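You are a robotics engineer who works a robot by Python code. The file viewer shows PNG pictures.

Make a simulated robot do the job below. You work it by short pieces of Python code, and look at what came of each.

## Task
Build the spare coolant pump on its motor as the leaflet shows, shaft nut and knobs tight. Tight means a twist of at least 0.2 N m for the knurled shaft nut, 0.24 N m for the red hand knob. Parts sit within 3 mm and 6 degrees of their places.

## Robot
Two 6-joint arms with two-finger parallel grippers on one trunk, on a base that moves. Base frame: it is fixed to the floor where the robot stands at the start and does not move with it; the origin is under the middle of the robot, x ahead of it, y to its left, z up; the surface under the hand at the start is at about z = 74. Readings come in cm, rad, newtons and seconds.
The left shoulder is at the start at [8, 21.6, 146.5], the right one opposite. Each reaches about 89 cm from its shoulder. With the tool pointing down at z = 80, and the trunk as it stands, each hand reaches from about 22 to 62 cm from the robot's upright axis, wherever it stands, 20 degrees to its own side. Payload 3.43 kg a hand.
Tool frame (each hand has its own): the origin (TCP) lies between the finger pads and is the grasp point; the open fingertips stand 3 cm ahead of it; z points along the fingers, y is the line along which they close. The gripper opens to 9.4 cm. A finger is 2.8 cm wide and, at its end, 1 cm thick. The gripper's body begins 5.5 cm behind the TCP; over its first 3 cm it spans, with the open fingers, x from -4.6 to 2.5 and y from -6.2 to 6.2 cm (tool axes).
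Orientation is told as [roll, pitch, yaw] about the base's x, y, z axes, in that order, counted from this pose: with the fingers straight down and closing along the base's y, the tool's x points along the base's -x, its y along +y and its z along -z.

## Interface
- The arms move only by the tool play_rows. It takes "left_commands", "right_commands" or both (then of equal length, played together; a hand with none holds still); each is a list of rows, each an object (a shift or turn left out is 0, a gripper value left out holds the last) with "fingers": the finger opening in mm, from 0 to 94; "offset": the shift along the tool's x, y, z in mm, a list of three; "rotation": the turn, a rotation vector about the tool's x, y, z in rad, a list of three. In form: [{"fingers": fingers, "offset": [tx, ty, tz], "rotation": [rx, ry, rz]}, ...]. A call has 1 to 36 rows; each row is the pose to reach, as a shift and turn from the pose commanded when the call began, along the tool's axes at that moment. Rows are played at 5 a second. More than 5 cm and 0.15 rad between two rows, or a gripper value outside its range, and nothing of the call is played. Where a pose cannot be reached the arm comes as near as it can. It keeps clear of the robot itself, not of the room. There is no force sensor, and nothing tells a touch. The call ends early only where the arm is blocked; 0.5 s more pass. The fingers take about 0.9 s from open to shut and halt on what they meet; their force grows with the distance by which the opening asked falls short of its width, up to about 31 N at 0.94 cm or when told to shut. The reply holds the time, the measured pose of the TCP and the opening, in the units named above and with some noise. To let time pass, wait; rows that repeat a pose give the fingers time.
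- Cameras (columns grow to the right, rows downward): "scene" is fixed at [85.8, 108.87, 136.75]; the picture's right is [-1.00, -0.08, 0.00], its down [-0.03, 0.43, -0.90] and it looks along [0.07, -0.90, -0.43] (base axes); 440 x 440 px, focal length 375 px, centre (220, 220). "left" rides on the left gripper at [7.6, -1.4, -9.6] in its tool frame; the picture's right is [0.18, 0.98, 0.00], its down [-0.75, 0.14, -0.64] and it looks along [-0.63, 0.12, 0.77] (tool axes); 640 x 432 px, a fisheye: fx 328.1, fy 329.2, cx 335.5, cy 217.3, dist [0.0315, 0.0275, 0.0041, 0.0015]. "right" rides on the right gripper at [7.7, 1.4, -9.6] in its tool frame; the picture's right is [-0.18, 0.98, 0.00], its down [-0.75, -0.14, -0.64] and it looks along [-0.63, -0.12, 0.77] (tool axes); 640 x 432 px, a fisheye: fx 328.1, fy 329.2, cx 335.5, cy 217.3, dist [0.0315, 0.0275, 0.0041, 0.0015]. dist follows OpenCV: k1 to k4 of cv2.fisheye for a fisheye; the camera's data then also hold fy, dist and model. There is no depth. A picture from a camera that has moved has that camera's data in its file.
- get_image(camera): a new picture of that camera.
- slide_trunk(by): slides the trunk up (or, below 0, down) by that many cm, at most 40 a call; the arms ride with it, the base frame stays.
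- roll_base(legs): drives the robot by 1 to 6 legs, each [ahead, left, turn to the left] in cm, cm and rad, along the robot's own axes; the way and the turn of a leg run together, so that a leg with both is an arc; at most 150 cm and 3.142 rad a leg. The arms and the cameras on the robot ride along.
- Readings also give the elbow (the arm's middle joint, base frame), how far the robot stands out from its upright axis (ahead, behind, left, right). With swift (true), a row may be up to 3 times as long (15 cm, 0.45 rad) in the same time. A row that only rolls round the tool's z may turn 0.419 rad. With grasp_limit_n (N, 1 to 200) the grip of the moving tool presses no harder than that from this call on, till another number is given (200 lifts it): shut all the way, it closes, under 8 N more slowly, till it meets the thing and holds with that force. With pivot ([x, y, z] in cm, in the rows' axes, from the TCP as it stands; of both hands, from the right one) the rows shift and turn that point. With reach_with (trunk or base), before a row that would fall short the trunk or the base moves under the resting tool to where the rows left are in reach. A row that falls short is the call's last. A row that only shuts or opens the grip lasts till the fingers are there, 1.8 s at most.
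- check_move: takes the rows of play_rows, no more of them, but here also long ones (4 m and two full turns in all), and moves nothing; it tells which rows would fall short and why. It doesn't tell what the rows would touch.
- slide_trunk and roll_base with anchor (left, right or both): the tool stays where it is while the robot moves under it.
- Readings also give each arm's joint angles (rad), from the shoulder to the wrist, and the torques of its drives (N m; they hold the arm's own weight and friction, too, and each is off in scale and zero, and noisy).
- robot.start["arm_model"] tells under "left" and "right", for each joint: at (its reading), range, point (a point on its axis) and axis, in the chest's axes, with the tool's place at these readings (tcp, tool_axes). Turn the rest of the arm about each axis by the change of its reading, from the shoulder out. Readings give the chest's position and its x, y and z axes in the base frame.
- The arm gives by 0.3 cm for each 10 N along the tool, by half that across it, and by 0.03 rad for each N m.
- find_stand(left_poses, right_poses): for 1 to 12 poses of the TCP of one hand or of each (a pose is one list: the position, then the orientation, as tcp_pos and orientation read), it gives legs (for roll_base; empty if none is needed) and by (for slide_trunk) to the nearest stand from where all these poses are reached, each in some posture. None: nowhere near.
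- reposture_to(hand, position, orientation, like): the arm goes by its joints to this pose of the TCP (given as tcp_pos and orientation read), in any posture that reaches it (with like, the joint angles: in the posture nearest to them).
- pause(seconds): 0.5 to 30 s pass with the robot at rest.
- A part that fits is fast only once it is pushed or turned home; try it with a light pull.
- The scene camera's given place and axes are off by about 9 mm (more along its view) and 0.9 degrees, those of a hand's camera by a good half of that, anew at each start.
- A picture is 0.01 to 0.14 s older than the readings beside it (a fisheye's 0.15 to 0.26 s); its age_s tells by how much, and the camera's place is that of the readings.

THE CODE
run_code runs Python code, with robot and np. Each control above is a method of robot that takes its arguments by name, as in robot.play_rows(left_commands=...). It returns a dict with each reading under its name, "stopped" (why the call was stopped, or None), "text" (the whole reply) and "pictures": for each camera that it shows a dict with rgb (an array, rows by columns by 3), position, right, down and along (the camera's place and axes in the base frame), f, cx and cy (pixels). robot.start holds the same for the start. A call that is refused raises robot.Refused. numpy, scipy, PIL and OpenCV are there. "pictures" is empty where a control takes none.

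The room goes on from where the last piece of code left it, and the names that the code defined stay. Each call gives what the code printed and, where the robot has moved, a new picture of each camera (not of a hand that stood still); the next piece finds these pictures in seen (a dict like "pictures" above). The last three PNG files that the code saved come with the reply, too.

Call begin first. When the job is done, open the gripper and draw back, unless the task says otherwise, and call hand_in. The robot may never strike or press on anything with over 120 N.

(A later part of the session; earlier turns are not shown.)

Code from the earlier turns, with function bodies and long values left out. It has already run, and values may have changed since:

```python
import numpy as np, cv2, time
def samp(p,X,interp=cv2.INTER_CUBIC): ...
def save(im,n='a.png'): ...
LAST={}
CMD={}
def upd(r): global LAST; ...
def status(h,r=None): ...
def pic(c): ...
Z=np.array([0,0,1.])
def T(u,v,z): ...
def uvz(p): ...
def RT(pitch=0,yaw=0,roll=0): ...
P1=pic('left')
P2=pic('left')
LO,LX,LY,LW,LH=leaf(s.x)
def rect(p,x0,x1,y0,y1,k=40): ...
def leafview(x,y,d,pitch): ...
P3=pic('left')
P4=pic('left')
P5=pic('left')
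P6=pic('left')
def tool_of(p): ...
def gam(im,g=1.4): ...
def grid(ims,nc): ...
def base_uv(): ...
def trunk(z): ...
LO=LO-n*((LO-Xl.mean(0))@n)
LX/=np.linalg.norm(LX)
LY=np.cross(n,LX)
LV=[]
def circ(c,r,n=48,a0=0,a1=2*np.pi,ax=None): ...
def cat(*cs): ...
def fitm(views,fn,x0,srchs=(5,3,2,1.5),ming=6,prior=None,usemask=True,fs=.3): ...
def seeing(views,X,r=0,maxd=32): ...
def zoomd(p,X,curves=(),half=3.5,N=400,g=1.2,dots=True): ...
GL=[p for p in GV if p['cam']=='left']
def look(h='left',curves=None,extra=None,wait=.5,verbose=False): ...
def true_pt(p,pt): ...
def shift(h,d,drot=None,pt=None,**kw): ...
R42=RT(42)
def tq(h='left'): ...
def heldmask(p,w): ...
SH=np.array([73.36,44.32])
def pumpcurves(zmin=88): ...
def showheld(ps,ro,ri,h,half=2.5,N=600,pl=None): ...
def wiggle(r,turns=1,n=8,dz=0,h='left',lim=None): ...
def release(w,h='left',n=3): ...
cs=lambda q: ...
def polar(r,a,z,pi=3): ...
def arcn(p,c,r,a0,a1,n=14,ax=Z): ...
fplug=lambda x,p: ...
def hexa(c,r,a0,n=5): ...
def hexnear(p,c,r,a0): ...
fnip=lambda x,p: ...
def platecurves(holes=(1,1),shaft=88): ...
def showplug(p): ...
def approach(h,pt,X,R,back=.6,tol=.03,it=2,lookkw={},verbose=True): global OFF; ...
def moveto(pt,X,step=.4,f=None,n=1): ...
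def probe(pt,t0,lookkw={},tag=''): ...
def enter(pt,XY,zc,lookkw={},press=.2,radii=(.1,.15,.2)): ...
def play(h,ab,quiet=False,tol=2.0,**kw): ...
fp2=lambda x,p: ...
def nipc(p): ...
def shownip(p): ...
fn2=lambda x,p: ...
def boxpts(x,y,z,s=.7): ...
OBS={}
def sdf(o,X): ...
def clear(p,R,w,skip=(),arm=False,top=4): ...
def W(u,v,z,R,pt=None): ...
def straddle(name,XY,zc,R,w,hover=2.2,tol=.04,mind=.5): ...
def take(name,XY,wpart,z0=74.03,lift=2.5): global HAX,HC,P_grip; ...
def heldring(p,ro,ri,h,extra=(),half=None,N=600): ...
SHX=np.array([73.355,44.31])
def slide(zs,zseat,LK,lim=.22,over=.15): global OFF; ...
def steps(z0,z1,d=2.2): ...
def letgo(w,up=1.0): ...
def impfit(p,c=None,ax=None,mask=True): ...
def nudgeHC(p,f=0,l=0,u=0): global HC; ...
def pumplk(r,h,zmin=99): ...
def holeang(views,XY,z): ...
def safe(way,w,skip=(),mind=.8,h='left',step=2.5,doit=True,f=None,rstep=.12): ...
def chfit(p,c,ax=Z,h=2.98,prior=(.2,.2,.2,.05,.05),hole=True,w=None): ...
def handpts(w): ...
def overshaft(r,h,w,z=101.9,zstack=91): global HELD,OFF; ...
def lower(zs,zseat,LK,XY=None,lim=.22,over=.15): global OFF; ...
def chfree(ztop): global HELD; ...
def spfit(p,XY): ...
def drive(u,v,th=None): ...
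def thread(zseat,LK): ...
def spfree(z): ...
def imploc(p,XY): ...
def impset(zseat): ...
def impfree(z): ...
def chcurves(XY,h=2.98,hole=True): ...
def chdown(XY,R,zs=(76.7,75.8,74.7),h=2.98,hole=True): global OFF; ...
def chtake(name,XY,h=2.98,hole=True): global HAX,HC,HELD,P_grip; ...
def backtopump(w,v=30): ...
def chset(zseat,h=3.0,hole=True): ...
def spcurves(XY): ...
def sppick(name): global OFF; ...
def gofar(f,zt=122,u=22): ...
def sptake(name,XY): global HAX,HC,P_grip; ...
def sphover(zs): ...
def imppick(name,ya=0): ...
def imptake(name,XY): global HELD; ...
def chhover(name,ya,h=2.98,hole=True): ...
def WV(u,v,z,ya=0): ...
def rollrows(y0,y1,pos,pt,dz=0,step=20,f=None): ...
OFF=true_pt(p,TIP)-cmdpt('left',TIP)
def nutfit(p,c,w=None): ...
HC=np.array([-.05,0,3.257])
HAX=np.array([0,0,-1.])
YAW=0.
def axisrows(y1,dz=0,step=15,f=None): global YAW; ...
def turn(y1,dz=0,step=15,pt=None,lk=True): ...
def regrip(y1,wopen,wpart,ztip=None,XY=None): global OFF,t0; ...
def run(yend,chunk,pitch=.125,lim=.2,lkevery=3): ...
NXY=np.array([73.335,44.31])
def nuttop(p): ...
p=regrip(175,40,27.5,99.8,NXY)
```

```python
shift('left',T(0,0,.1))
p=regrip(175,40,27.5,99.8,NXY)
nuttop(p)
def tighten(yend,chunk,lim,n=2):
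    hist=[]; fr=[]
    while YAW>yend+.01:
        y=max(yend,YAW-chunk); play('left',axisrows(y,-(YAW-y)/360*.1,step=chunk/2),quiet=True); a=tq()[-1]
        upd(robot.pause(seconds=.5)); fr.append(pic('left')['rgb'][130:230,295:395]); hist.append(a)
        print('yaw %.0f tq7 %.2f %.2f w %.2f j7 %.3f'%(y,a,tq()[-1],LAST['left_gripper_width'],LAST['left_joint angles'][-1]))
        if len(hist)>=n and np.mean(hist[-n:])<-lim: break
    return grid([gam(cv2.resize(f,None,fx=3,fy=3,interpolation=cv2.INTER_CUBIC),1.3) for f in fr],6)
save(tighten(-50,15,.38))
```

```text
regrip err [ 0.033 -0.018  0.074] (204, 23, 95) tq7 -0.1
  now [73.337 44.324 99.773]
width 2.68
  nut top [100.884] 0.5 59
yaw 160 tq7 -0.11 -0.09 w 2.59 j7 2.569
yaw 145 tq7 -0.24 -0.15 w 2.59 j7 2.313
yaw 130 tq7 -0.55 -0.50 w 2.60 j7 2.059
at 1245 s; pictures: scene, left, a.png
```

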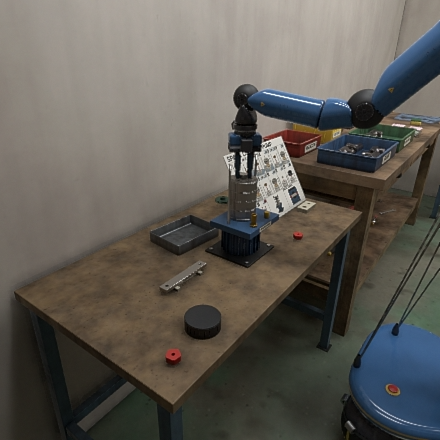

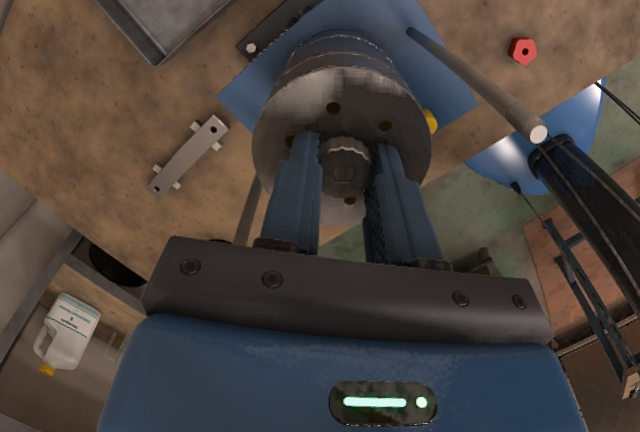

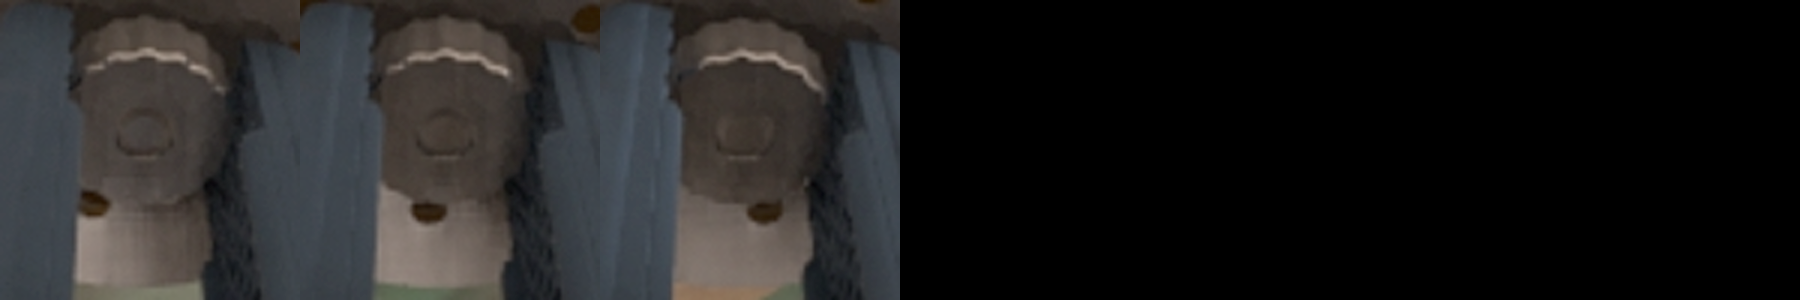

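```python
print(tq()); upd(robot.pause(seconds=1)); print(tq())
q,Q=CMD['left']; play('left',[(q,Q,f) for f in(30,40,40,40)],quiet=True); print('free',tq())
shift('left',Z*3.5,step=.7)
play('left',axisrows(0,step=22),quiet=True)
OBS['nutfit']=('cyl',*SH,1.4,99,101.1)
safe([WV(66,44.3,104),W(62,44.3,102,RT(42)),W(65,44.3,102.5,RT(60))],4.0,f=94)
p=look(verbose=True,curves=pumpcurves(99))
save(zoomd(p,T(*SH,100),[circ(T(*SHX,101.0),1.345,24),circ(T(*SHX,99.6),1.345,24),circ(T(*SHX,99.35),4.47,48)],5.5,1000,1.3))
```

```text
[-0.97 22.42 -0.73  9.06  0.08 -0.05 -0.5 ]
[-1.16 22.99 -0.59  8.64  0.24 -0.39 -0.49]
free [ 0.   21.54 -0.58  7.68 -0.08  0.17 -0.04]
  clearance (2.5, 'nutfit', 'tip', 0) of 20 ik 0.0 min|j6| 0.81 every row is in reach
loc (0, 170, 67) d [0.105 0.067 0.002] [-1.12   0.89  -1.037] sd [0.017 0.008 0.03 ] res 0.04290350031301671
at 1254 s; pictures: scene, left, a.png
```

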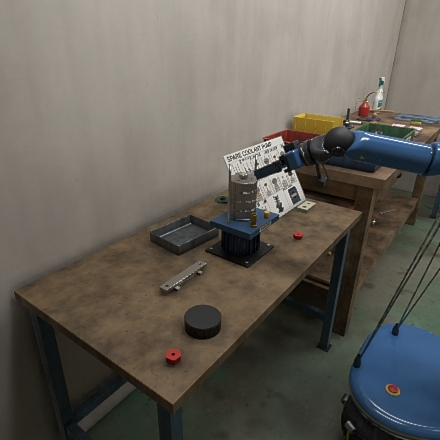

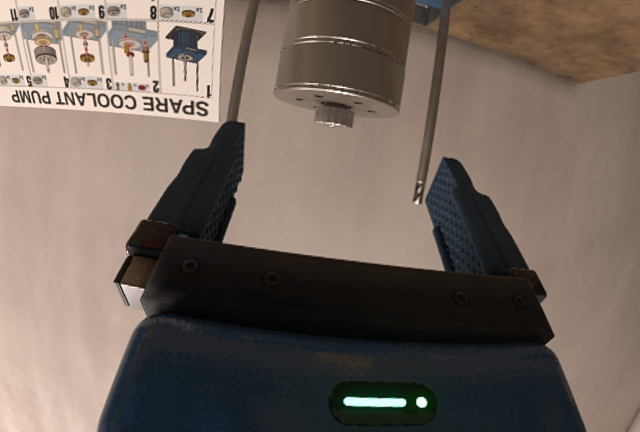

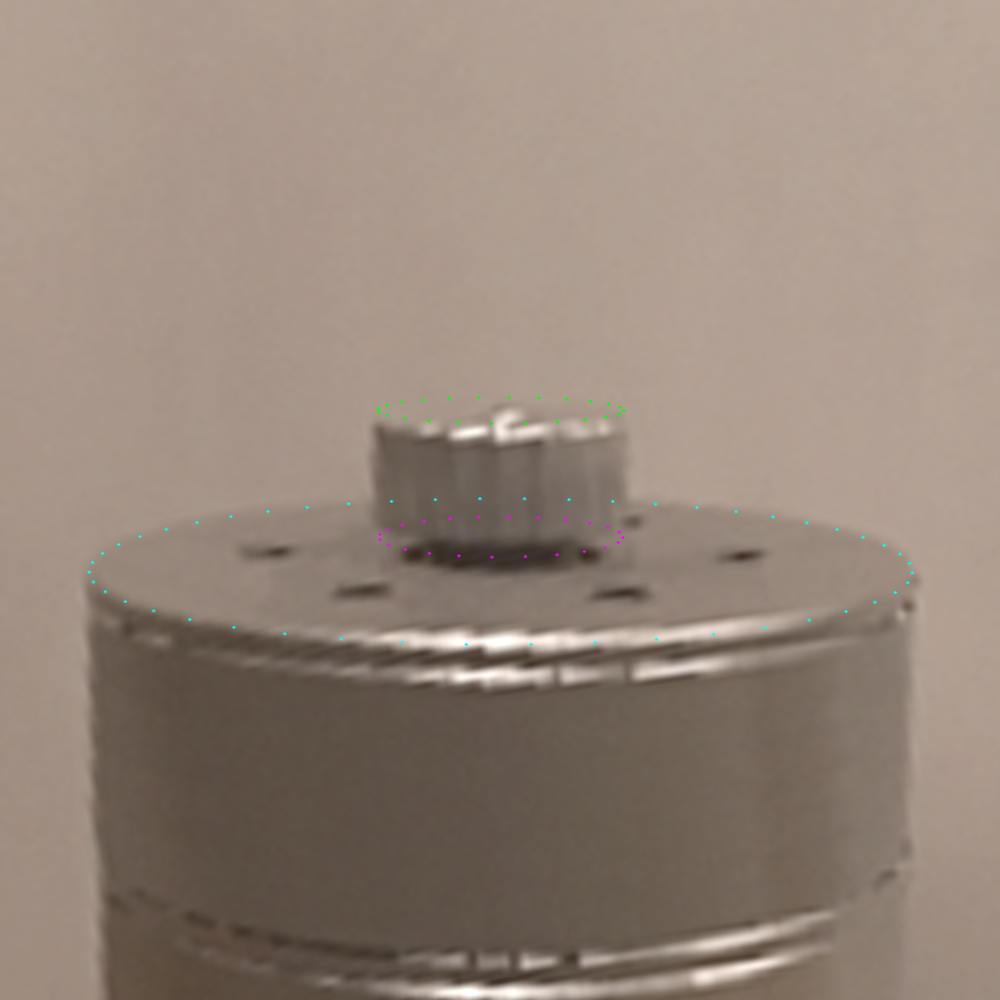

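```python
safe([W(58,45,110,R42)],9.4)
drive(11,60); trunk(138)
XY,R,im=chhover('cap',0,h=3.35,hole=False); ims=[im]
P_before=chdown(XY,R,zs=(77.1,76.0,74.8),h=3.35,hole=False)
p,im=chtake('cap',XY,h=3.35,hole=False); save(grid(ims+[im],2))
```

```text
clearance (6.7, 'stack', 'tip', 0) of 11 ik 0.0 min|j6| 0.87 every row is in reach
  drive clearance (14.3, 'rodL', 'tip')
base (array([ 11.051,  59.985, 150.26 ]), np.float64(-0.5538823691951568)) [48.9, 40.5, 41.0, 61.8]
base (array([ 11.087,  60.078, 138.22 ]), np.float64(-0.5540200200477227))
  clearance (5.6, 'knob2', 'tip', 25) of 26 ik 0.0 min|j6| 0.79 every row is in reach
loc (29, 0, 0) d [-0.002 -0.035  0.042] [-0.174 -1.368  0.026] sd [0.014 0.024 0.019] res 0.11816373569405414
  fit fwd,left,up,tiltf,tiltl [ 0.071  0.021 -0.019 -0.001  0.001] 0.15 79
  holes None
  appr [ 0.026 -0.016  0.002] [-0.152  3.759  2.167] (22, 0, 83)
z 77.1 true [59.49  81.747 77.11 ] lag [0.007 0.005 0.01 ] F [ 0.1 -0.1  0. ] w 9.4 (16, 0, 78)
z 76.0 true [59.472 81.82  75.972] lag [-0.01   0.078 -0.028] F [ 0.8  0.1 -0.8] w 9.4 (15, 0, 65)
z 74.8 true [59.499 81.668 74.7  ] lag [ 0.016 -0.075 -0.1  ] F [ 0.4 -0.1 -0.6] w 9.4 (16, 0, 59)
width 9.02
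  held at [ 1.783 -0.014  3.465]
  load [ 0.195 -0.256 -0.153]
  fit fwd,left,up,tiltf,tiltl [0.028 0.015 0.002 0.004 0.003] 0.12 73
  HC [1.79  0.001 3.455]
at 1276 s; pictures: scene, right, left, a.png
```

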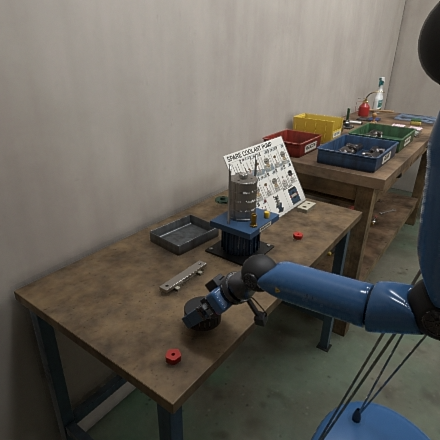

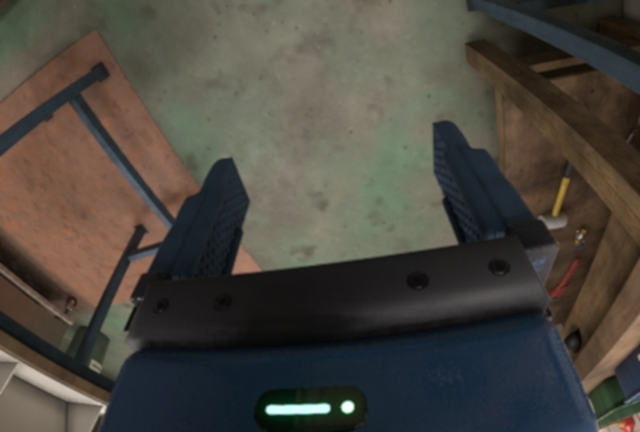

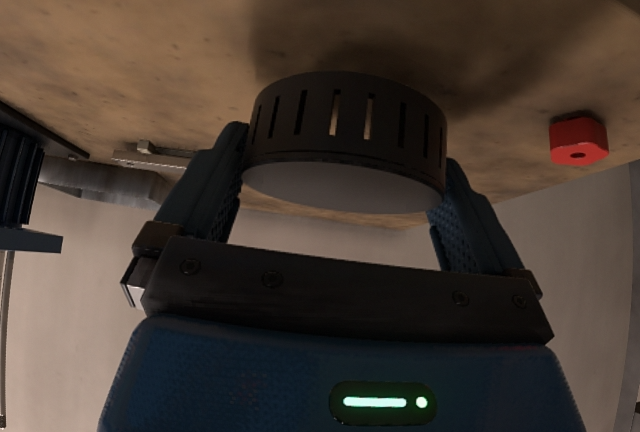

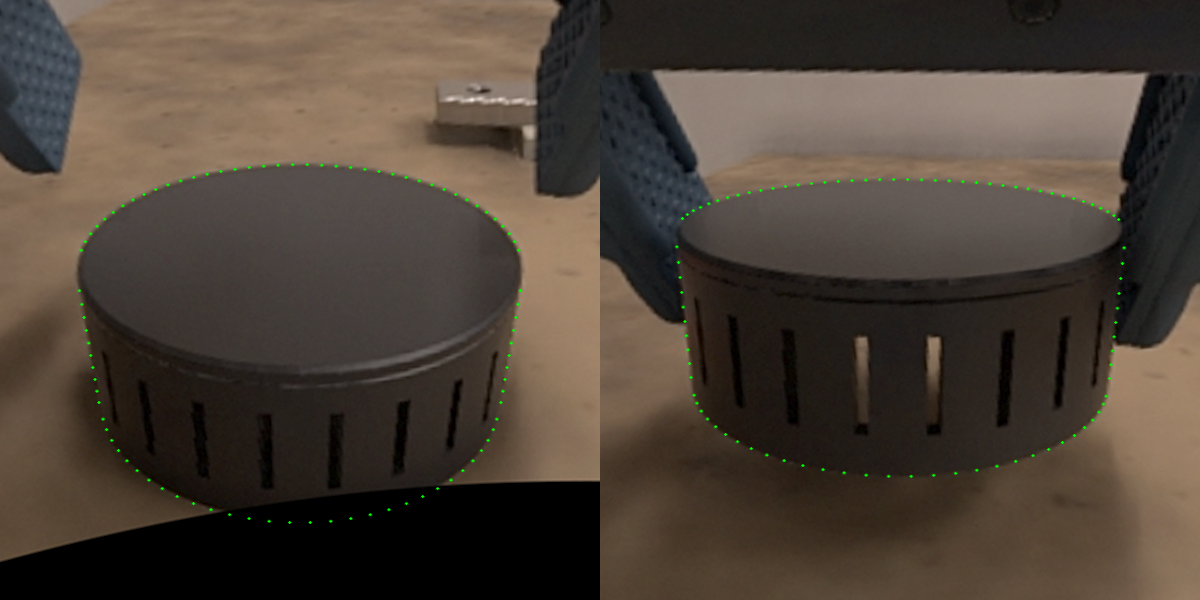

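```python
safe([W(59,80,86,R42,HC),W(60,72,102.2,R42,HC)],9.2)
drive(13,44)
safe([W(63,SHX[1],102,R42,HC)],9.2)
p=overshaft(4.5,3.35,9.2,zstack=99)
x,cv=chfit(p,true_pt(p,HC),tool_of(p)[1]@HAX,h=3.35,hole=False); assert abs(x[3])<.02 and abs(x[4])<.02
LK=pumplk(4.5,3.35,99)
p,ok=lower([100.8,100.2,99.8],99.37,LK,XY=np.array([73.35,44.31]))
save(zoomd(p,true_pt(p,HC)+Z*.5,[pumpcurves(99)(p)],7,800,1.4))
```

```text
clearance (3.6, 'table', 'held', 0) of 29 ik 0.0 min|j6| 0.77 every row is in reach
  drive clearance (7.4, 'rodL', 'held')
base (array([ 13.034,  43.958, 138.24 ]), np.float64(-0.5540200200477227)) [51.1, 39.7, 33.4, 61.9]
  clearance (3.0, 'stack', 'held', 10) of 12 ik 0.0 min|j6| 1.63 every row is in reach
  off [-0.081  0.365  0.064] [ 1.032 -0.561  2.075]
  at [ 68.556  44.215 101.862]
  appr [-0.017 -0.065 -0.294] [ 0.137 -1.571  2.827] (15, 146, 59)
  appr [0.008 0.026 0.02 ] [ 0.143 -1.158  2.675] (15, 153, 60)
  fit fwd,left,up,tiltf,tiltl [ 0.048  0.001 -0.003  0.003  0.002] 0.11 74
z 100.80 true [ 73.394  44.25  100.863] lag [ 0.044 -0.06   0.063] F [-0.9  0.1  0.6] w 9.02 (16, 165, 63)
z 100.20 true [ 73.288  44.315 100.134] lag [-0.062  0.005 -0.066] F [-0.1  0.   0.3] w 9.02 (19, 156, 60)
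z 99.80 true [73.3   44.297 99.777] lag [-0.05  -0.013 -0.023] F [ 0.6 -0.2 -0.6] w 9.02 (20, 167, 61)
seat true [73.466 44.297 99.438] lag [ 0.116 -0.013  0.218] F [-0.6  0.7  4.7] w 9.02 (21, 167, 63)
at 1293 s; pictures: scene, right, left, a.png
```

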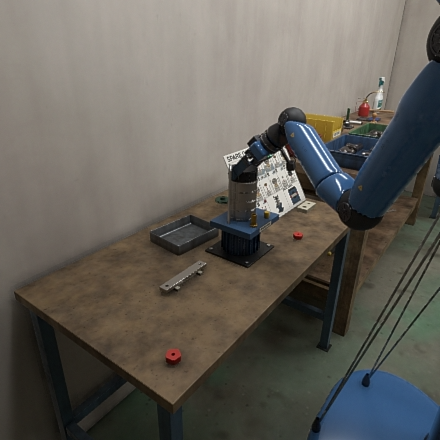

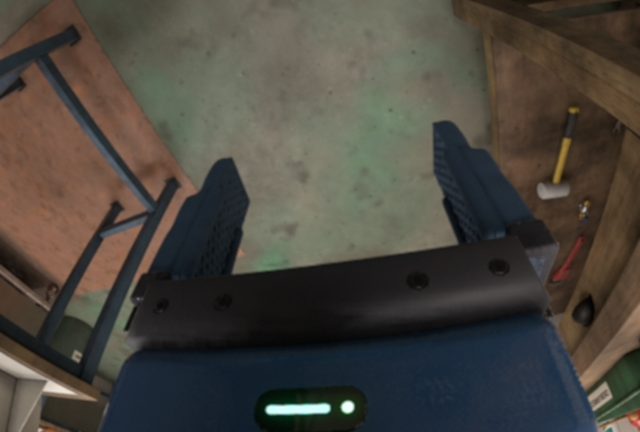

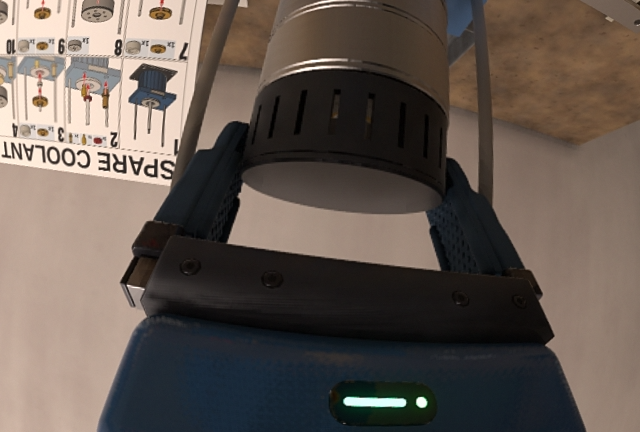

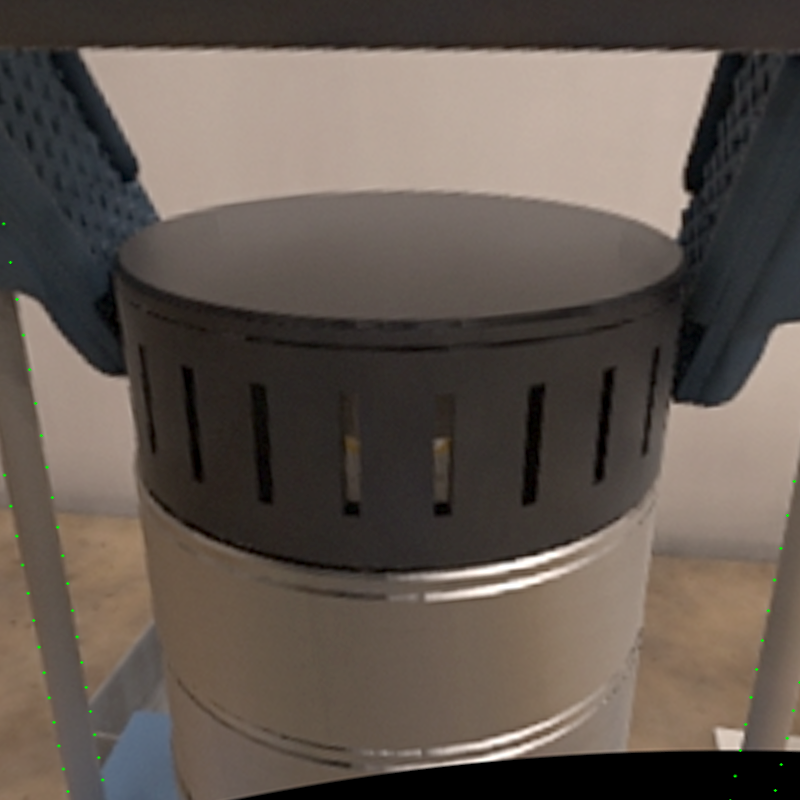

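```python
CXY=np.array([73.345,44.31])
for i in range(4):
    e=CXY-uvz(true_pt(p,HC))[:2]
    if np.abs(e).max()<.05: break
    OFF=OFF-T(*e,0)*.6
    moveto(HC,T(*CXY,99.9),step=.4); t0=tq(); moveto(HC,T(*CXY,99.28),step=.2); p,lag,F=probe(HC,t0,LK,'reseat')
HELD=None
shift('left',Z*.13); q,Q=CMD['left']; play('left',[(q,Q,f) for f in(92,94,94,94,94)],quiet=True)
shift('left',T(-1.8,0,1.8),step=.3); shift('left',T(-3,0,3),step=1)
OBS['stack']=('cyl',*SH,4.6,87,102.8)
safe([W(65,44.3,107,R42)],9.4,mind=.3)
p=look(curves=pumpcurves(99)); x,cv=chfit(p,T(*SHX,99.38),h=3.35,hole=False,prior=(.2,.2,.03,.003,.003))
ims=[zoomd(p,T(*SH,100),[cv],7,700,1.4)]
safe([W(68,44.3,107,RT(15))],9.4)
p=look(curves=pumpcurves(99)); print(fitm([p],lambda x,p:circ(T(x[0],x[1],102.73),x[2],90),[*SHX,4.48],(3,2,1.5)))
ims.append(zoomd(p,T(*SH,102),[circ(T(*SHX,102.73),4.48,60)],8,700,1.4)); save(grid(ims,2))
```

```text
reseat true [73.272 44.294 99.437] lag [-0.073 -0.016  0.157] F [0.5 0.6 3.6] w 9.02 (22, 167, 62)
reseat true [73.386 44.351 99.442] lag [0.041 0.041 0.162] F [ 0.8 -0.7  2.6] w 9.02 (20, 167, 62)
  clearance (3.6, 'rodR', 'tip', 0) of 5 ik 0.0 min|j6| 1.68 every row is in reach
  fit fwd,left,up,tiltf,tiltl [ 0.146  0.044 -0.033  0.001 -0.002] 0.12 95
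  clearance (3.4, 'rodL', 'tip', 4) of 5 ik 2.59 min|j6| 1.86 left hand would fall short: row 3 (row 3: joint 5 at its end (1 is at the shoulder); short by 1.6 cm and 0.175 rad; the last pose is in reach with the trunk moved by 5.0 cm; with reach_with the robot looks for a place from which the rows are in reach)
Traceback (most recent call last):
  File "code120", line 15, in <module>
    safe([W(68,44.3,107,RT(15))],9.4)
    ~~~~^^^^^^^^^^^^^^^^^^^^^^^^^^^^^
AssertionError: unsafe
at 1304 s; pictures: scene, left
```

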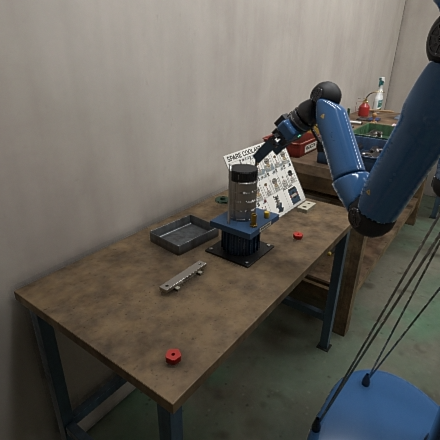

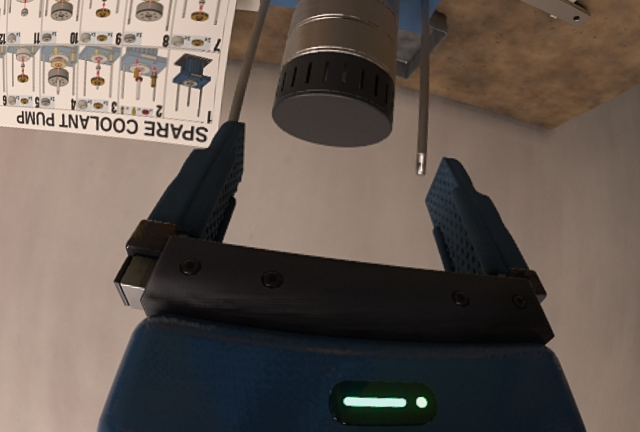

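```python
import inspect
for n in ['lib6','lib13','lib14']:
    s_=globals()[n]
    print('#####',n); print(s_ if isinstance(s_,str) else type(s_))
import dis
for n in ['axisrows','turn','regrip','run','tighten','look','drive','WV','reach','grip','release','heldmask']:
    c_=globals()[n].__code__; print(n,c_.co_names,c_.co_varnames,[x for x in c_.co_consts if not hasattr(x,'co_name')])
status('left'); print(base_uv(), LAST['left_joint angles'], len(GL))
```

```text
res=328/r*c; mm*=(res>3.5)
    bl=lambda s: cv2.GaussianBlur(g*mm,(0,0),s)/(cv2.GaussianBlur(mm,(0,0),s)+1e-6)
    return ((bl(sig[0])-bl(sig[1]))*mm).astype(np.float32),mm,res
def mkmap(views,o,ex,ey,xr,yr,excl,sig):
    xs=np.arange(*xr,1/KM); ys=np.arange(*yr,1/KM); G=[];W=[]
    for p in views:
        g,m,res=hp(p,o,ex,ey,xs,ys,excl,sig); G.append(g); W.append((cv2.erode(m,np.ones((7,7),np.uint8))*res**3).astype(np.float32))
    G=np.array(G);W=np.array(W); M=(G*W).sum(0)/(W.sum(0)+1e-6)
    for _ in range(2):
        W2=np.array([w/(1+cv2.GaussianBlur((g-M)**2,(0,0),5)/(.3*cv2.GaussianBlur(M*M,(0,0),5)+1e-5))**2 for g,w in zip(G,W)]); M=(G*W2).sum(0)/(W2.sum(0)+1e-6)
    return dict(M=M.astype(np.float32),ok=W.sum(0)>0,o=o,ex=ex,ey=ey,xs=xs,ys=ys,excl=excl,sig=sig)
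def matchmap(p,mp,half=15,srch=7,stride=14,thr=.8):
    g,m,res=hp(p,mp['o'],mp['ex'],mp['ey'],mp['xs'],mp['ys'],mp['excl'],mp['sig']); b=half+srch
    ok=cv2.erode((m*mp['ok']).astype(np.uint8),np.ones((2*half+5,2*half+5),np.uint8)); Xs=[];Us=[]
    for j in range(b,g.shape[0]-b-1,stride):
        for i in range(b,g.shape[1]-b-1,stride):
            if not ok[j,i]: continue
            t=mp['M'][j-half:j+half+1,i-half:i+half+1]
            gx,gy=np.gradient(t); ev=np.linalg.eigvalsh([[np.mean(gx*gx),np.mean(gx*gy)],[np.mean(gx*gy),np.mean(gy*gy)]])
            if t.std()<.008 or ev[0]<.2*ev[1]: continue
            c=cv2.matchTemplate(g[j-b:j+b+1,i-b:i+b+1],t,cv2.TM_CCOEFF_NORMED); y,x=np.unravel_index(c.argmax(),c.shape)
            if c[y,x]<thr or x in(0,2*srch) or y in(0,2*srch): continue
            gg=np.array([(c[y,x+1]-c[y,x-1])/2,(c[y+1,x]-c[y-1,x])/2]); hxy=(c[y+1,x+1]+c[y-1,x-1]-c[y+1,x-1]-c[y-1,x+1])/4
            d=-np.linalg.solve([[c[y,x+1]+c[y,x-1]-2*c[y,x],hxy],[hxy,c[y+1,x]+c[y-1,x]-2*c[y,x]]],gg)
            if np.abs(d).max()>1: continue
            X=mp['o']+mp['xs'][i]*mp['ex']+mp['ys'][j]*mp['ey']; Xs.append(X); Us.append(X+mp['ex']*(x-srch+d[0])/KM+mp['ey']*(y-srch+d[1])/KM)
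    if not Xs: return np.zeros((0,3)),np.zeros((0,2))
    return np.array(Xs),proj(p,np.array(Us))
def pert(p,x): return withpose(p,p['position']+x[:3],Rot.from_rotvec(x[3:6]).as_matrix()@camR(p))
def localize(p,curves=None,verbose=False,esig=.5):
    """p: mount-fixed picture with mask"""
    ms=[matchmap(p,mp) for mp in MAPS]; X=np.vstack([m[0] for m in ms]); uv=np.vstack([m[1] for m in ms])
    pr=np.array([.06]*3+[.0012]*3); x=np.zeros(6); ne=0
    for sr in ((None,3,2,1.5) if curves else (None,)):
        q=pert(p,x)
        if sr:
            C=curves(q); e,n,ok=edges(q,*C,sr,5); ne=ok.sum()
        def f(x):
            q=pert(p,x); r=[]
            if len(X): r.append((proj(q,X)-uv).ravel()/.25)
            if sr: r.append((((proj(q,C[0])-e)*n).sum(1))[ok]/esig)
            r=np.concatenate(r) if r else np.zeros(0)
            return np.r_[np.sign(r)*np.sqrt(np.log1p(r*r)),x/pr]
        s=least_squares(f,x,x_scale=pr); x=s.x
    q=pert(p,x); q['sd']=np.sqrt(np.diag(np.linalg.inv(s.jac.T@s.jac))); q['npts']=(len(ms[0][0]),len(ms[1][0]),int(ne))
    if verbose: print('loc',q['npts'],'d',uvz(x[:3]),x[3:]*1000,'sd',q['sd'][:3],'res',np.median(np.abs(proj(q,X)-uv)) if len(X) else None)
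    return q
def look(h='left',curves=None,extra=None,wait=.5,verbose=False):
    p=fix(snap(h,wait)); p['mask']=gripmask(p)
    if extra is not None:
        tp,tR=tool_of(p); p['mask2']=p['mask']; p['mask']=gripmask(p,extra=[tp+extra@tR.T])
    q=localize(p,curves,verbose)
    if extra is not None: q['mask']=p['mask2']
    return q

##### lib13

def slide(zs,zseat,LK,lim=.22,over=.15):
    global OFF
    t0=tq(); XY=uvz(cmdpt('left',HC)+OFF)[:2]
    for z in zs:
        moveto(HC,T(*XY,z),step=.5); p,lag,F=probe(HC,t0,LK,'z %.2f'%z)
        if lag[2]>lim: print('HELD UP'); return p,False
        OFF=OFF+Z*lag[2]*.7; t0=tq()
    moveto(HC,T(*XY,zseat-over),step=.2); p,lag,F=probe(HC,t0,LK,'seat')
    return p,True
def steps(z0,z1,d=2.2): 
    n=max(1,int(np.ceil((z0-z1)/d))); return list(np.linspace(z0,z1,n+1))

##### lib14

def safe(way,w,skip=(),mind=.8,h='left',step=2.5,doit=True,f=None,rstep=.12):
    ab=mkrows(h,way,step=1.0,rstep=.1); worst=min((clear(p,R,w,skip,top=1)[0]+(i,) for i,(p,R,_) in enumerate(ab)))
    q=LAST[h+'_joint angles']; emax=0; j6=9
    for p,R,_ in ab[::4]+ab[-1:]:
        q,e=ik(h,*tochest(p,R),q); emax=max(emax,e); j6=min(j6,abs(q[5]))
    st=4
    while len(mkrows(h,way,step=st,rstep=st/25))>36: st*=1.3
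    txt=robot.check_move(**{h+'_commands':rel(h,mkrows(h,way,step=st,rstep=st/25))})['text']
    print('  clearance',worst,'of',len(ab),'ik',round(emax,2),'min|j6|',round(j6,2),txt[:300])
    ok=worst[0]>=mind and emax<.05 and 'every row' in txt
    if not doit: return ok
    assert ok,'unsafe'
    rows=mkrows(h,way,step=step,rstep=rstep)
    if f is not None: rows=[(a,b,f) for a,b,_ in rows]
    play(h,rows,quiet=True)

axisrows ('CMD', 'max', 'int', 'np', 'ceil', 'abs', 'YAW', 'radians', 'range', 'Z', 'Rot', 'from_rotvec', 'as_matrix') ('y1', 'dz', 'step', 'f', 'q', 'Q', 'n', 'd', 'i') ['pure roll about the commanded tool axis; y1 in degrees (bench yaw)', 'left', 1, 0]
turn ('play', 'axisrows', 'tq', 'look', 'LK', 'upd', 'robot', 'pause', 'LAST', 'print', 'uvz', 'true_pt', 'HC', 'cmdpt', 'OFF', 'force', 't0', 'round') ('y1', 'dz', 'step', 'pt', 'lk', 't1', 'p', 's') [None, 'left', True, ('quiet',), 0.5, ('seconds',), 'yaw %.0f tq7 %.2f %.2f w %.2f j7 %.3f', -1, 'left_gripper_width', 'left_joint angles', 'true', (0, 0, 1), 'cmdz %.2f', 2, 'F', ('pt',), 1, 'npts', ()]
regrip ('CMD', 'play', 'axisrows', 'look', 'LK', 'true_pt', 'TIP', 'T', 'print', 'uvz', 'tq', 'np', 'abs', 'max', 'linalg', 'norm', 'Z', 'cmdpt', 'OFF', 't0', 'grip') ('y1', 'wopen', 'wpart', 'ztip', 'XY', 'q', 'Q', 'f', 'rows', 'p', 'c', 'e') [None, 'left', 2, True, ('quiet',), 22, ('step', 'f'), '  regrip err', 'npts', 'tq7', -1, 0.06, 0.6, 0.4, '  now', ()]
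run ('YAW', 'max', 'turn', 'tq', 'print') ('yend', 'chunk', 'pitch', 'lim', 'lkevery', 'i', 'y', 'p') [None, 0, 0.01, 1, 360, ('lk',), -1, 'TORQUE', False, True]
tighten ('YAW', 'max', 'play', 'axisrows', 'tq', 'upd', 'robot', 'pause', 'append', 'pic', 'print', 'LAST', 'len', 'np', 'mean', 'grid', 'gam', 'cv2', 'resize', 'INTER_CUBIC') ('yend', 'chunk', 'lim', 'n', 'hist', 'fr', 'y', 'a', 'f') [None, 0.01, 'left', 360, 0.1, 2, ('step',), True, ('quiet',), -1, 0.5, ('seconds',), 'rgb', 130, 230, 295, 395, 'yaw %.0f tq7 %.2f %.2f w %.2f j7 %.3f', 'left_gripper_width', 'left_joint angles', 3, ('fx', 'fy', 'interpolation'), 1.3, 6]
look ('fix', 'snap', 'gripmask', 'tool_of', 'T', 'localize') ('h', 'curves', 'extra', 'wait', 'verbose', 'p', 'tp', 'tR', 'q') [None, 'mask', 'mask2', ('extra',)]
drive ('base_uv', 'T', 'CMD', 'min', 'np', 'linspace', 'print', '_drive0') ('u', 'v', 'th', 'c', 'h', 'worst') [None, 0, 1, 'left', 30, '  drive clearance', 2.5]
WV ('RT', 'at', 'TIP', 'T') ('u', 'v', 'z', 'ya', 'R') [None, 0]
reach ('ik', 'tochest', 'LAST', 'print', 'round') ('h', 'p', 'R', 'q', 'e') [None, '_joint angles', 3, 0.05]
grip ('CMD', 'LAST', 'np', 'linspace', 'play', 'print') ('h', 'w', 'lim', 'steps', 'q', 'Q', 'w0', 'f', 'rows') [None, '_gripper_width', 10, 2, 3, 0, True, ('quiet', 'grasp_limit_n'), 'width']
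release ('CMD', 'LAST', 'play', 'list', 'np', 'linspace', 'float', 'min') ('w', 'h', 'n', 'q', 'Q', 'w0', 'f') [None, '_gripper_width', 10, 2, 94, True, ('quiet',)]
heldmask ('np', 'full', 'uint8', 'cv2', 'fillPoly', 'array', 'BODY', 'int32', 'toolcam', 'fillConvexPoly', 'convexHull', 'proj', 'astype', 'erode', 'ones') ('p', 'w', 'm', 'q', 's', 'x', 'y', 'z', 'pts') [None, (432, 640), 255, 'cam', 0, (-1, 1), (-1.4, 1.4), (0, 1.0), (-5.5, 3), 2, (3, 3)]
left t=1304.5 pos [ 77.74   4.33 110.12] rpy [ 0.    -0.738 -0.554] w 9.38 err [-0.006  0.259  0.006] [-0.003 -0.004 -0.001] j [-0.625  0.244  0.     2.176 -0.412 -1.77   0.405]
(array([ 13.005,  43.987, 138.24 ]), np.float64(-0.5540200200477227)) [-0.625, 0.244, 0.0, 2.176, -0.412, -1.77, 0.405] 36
at 1304 s; pictures: none, as the robot has not moved
```

```python
ps=pic('scene'); pl=pic('left')
save(np.hstack([cv2.resize(ps['rgb'],(648,648)),cv2.resize(pl['rgb'],(960,648))]),'a.png')
BARC=T(76.41,69.3,76)
vs=seeing(GL,BARC,4,45); print(len(vs))
save(grid([zoomd(p,BARC,[],11,500,1.3) for p in vs[:6]],3),'b.png')
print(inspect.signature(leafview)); print(len(LV))
```

```text
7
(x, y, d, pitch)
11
at 1304 s; pictures: a.png, b.png
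```

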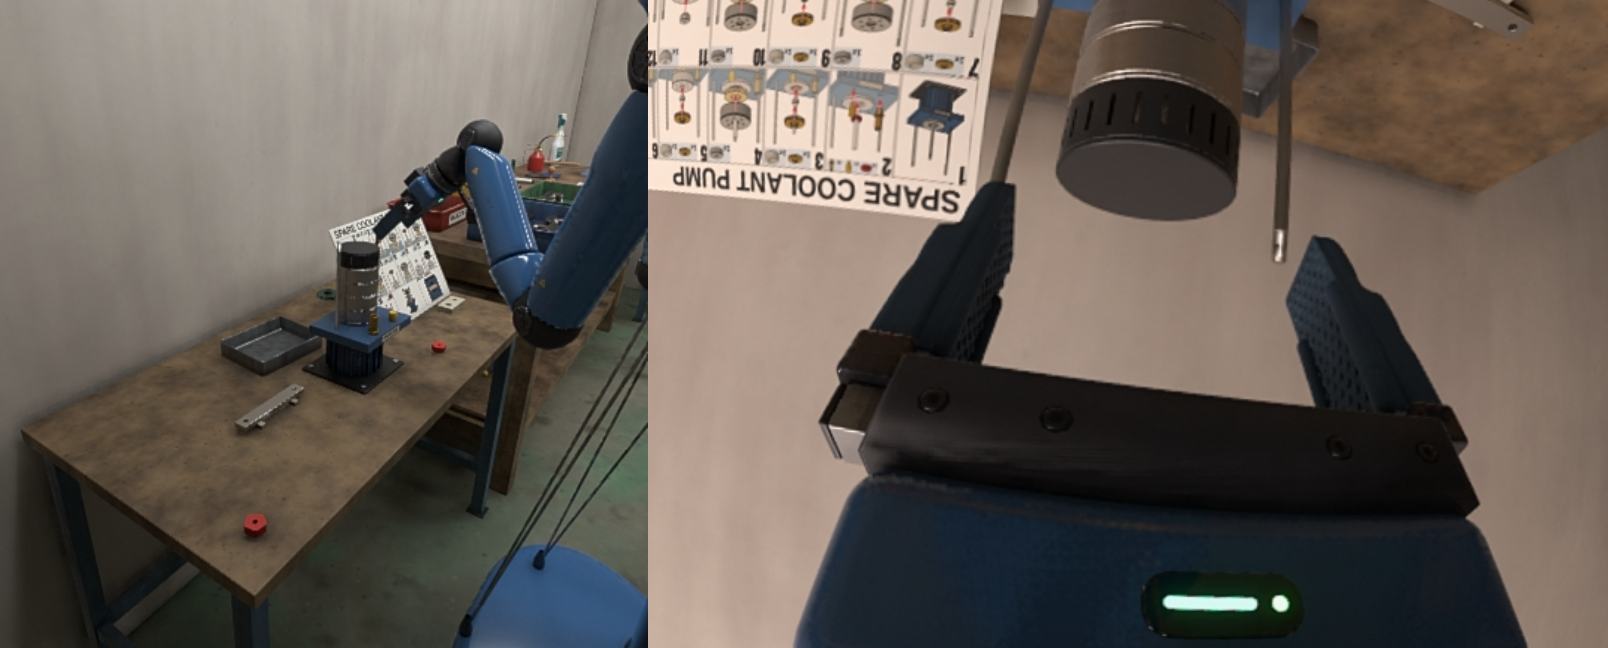

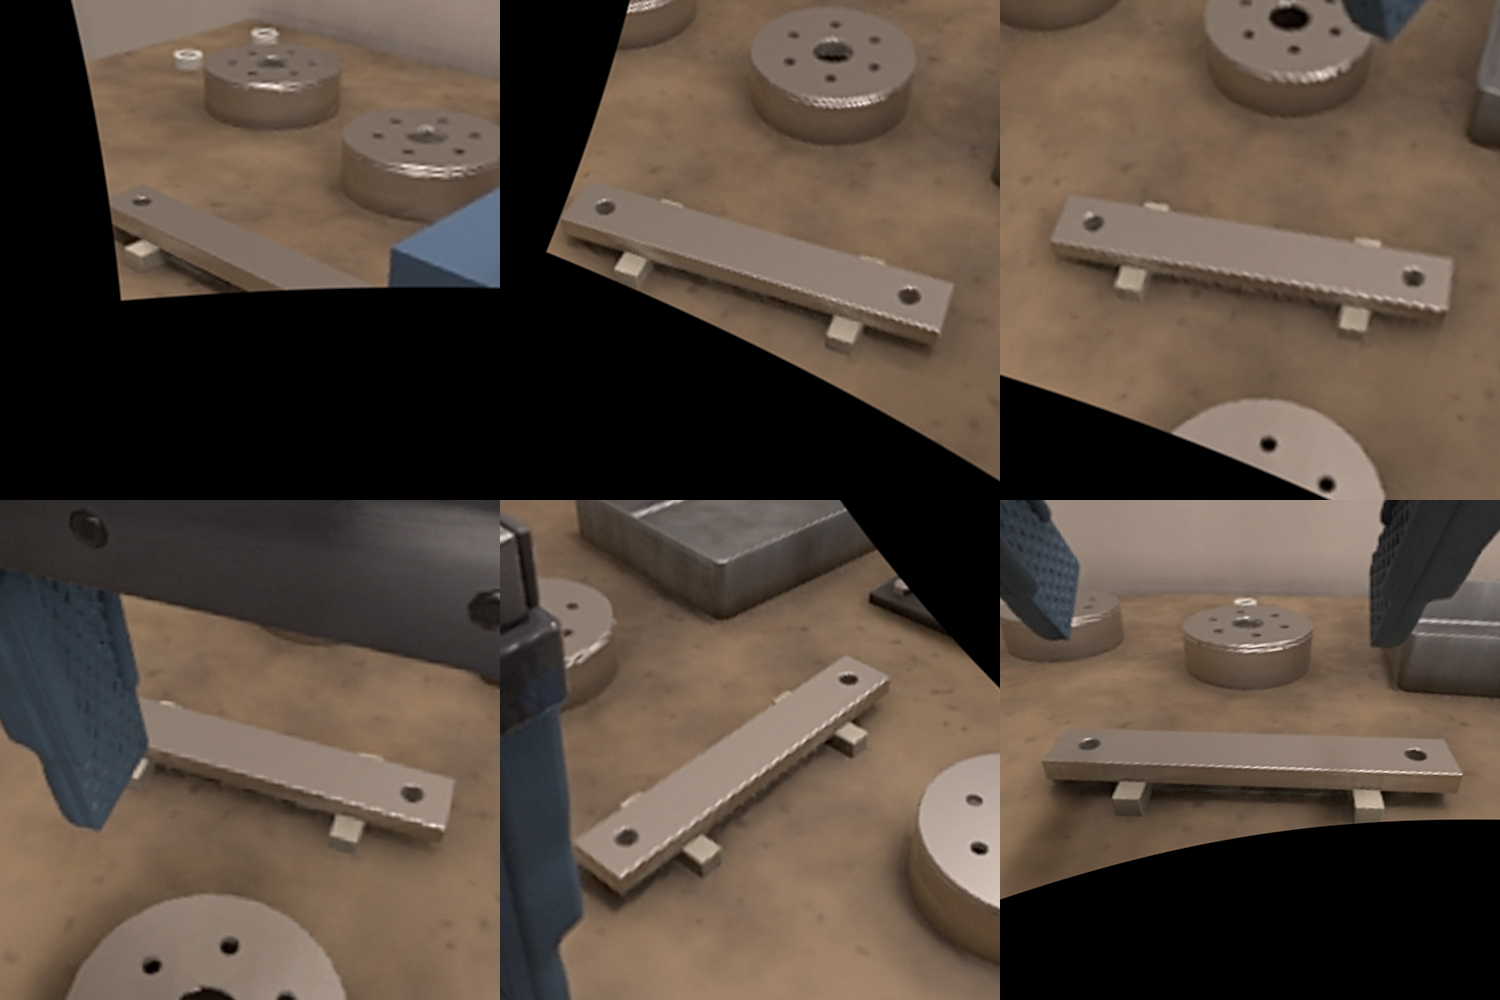

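```python
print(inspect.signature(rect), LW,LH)
def leafimg(p,x0,x1,y0,y1,k=40):
    xs=np.arange(x0,x1,1/k); ys=np.arange(y1,y0,-1/k)
    X=LO+xs[None,:,None]*LX+ys[:,None,None]*LY
    return samp(p,X)
best=[]
for i,p in enumerate(LV):
    print(i,[(round(float(np.linalg.norm(p['position']-(LO+LX*x+LY*y))),1)) for x,y in [(5,5),(20,5),(38,5),(38,14)]])
ims=[leafimg(p,0,42,0,30,10) for p in LV]
save(grid(ims,4),'a.png')
```

```text
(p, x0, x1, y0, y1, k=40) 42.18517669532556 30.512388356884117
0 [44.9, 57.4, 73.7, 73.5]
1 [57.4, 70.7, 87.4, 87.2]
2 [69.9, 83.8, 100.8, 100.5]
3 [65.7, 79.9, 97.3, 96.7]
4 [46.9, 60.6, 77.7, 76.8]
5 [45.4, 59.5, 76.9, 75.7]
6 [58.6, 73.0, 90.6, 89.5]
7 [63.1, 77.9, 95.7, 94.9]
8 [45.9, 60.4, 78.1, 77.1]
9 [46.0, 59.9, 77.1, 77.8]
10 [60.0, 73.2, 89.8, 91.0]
at 1304 s; pictures: a.png
```

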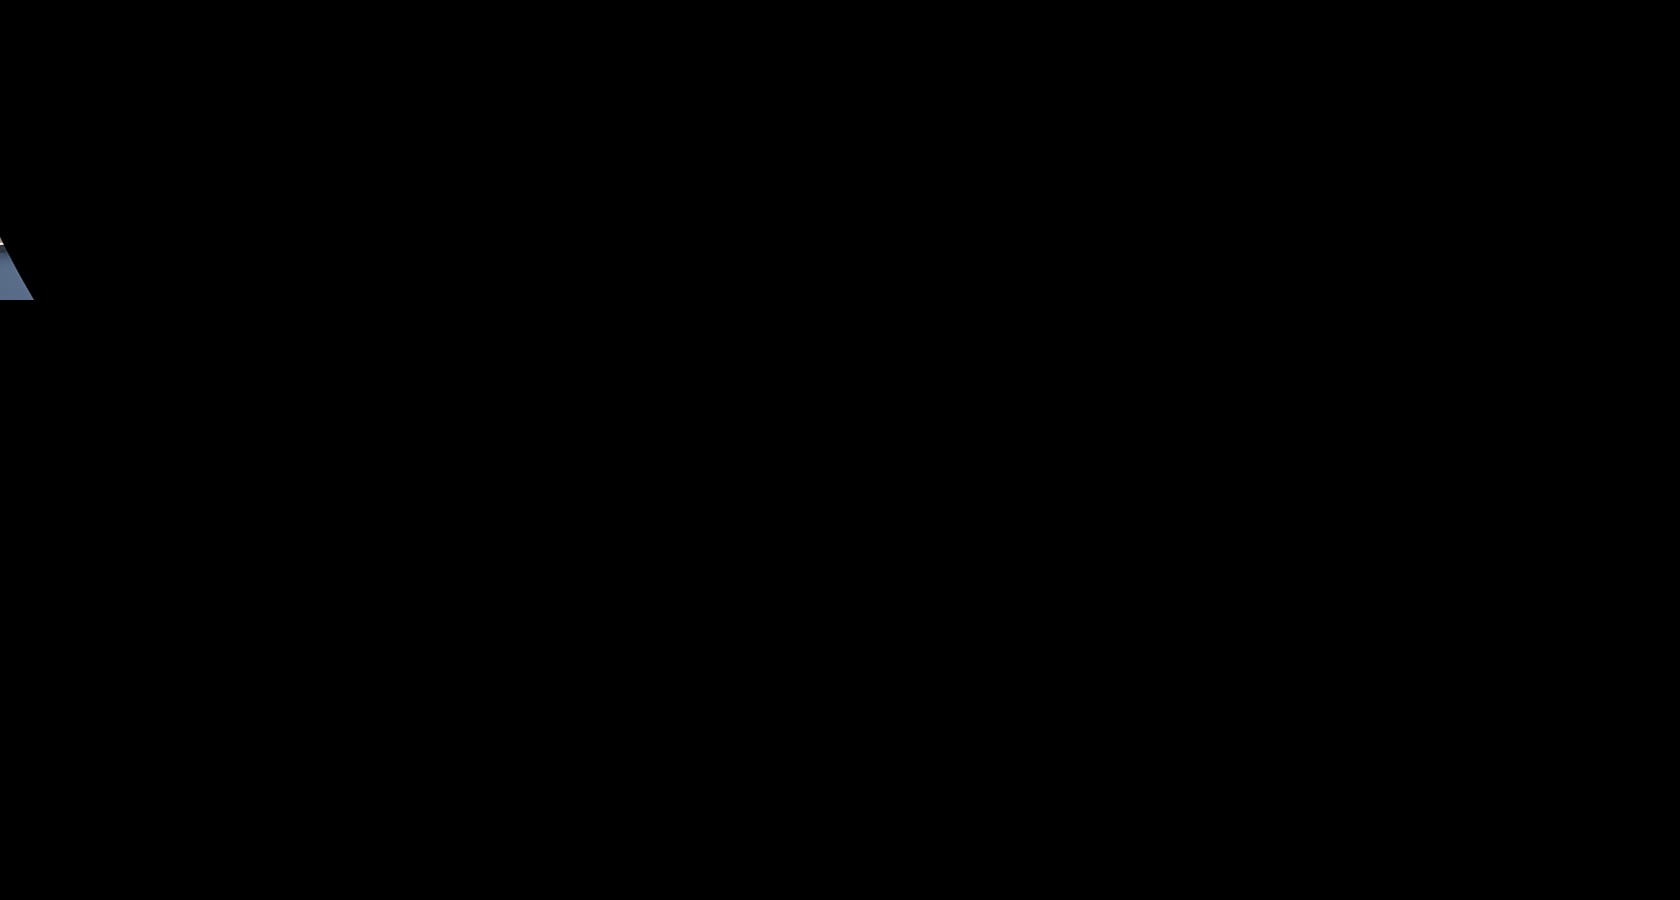

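```python
cands=[P1,P2,P3,P4,P5,P6]
for i,p in enumerate(cands):
    try: print(i,p['cam'],[(round(float(np.linalg.norm(p['position']-(LO+LX*x+LY*y))),1)) for x,y in [(5,25),(20,25),(38,25),(38,14)]])
    except Exception as e: print(i,e)
save(grid([rect(p,0,42,0,30.5,16) for p in cands],3),'a.png')
```

```text
0 left [33.7, 29.6, 34.0, 33.3]
1 left [34.7, 30.7, 35.0, 34.4]
2 left [18.7, 17.4, 29.0, 30.2]
3 left [33.1, 22.5, 19.9, 17.2]
4 left [28.9, 22.6, 26.7, 23.6]
5 left [22.3, 24.4, 36.1, 33.7]
at 1304 s; pictures: none, as the robot has not moved
```

```python
ims=[rect(p,0,42,0,30.5,16) for p in cands]; print([i.shape for i in ims])
g_=grid(ims,3); print(g_.shape, g_.dtype); save(g_,'c.png')
```

```text
[(488, 672, 3), (488, 672, 3), (488, 672, 3), (488, 672, 3), (488, 672, 3), (488, 672, 3)]
(976, 2016, 3) uint8
at 1304 s; pictures: none, as the robot has not moved
```

```python
save(np.vstack([np.hstack([rect(P6,0,14,20,30.5,50),rect(P5,14,28,20,30.5,50)]),np.hstack([rect(P5,28,42,20,30.5,50),rect(P2,14,28,20,30.5,50)])]),'a.png'); save(rect(P2,0,42,0,30.5,30),'b.png')
```

```text
at 1304 s; pictures: a.png, b.png
```

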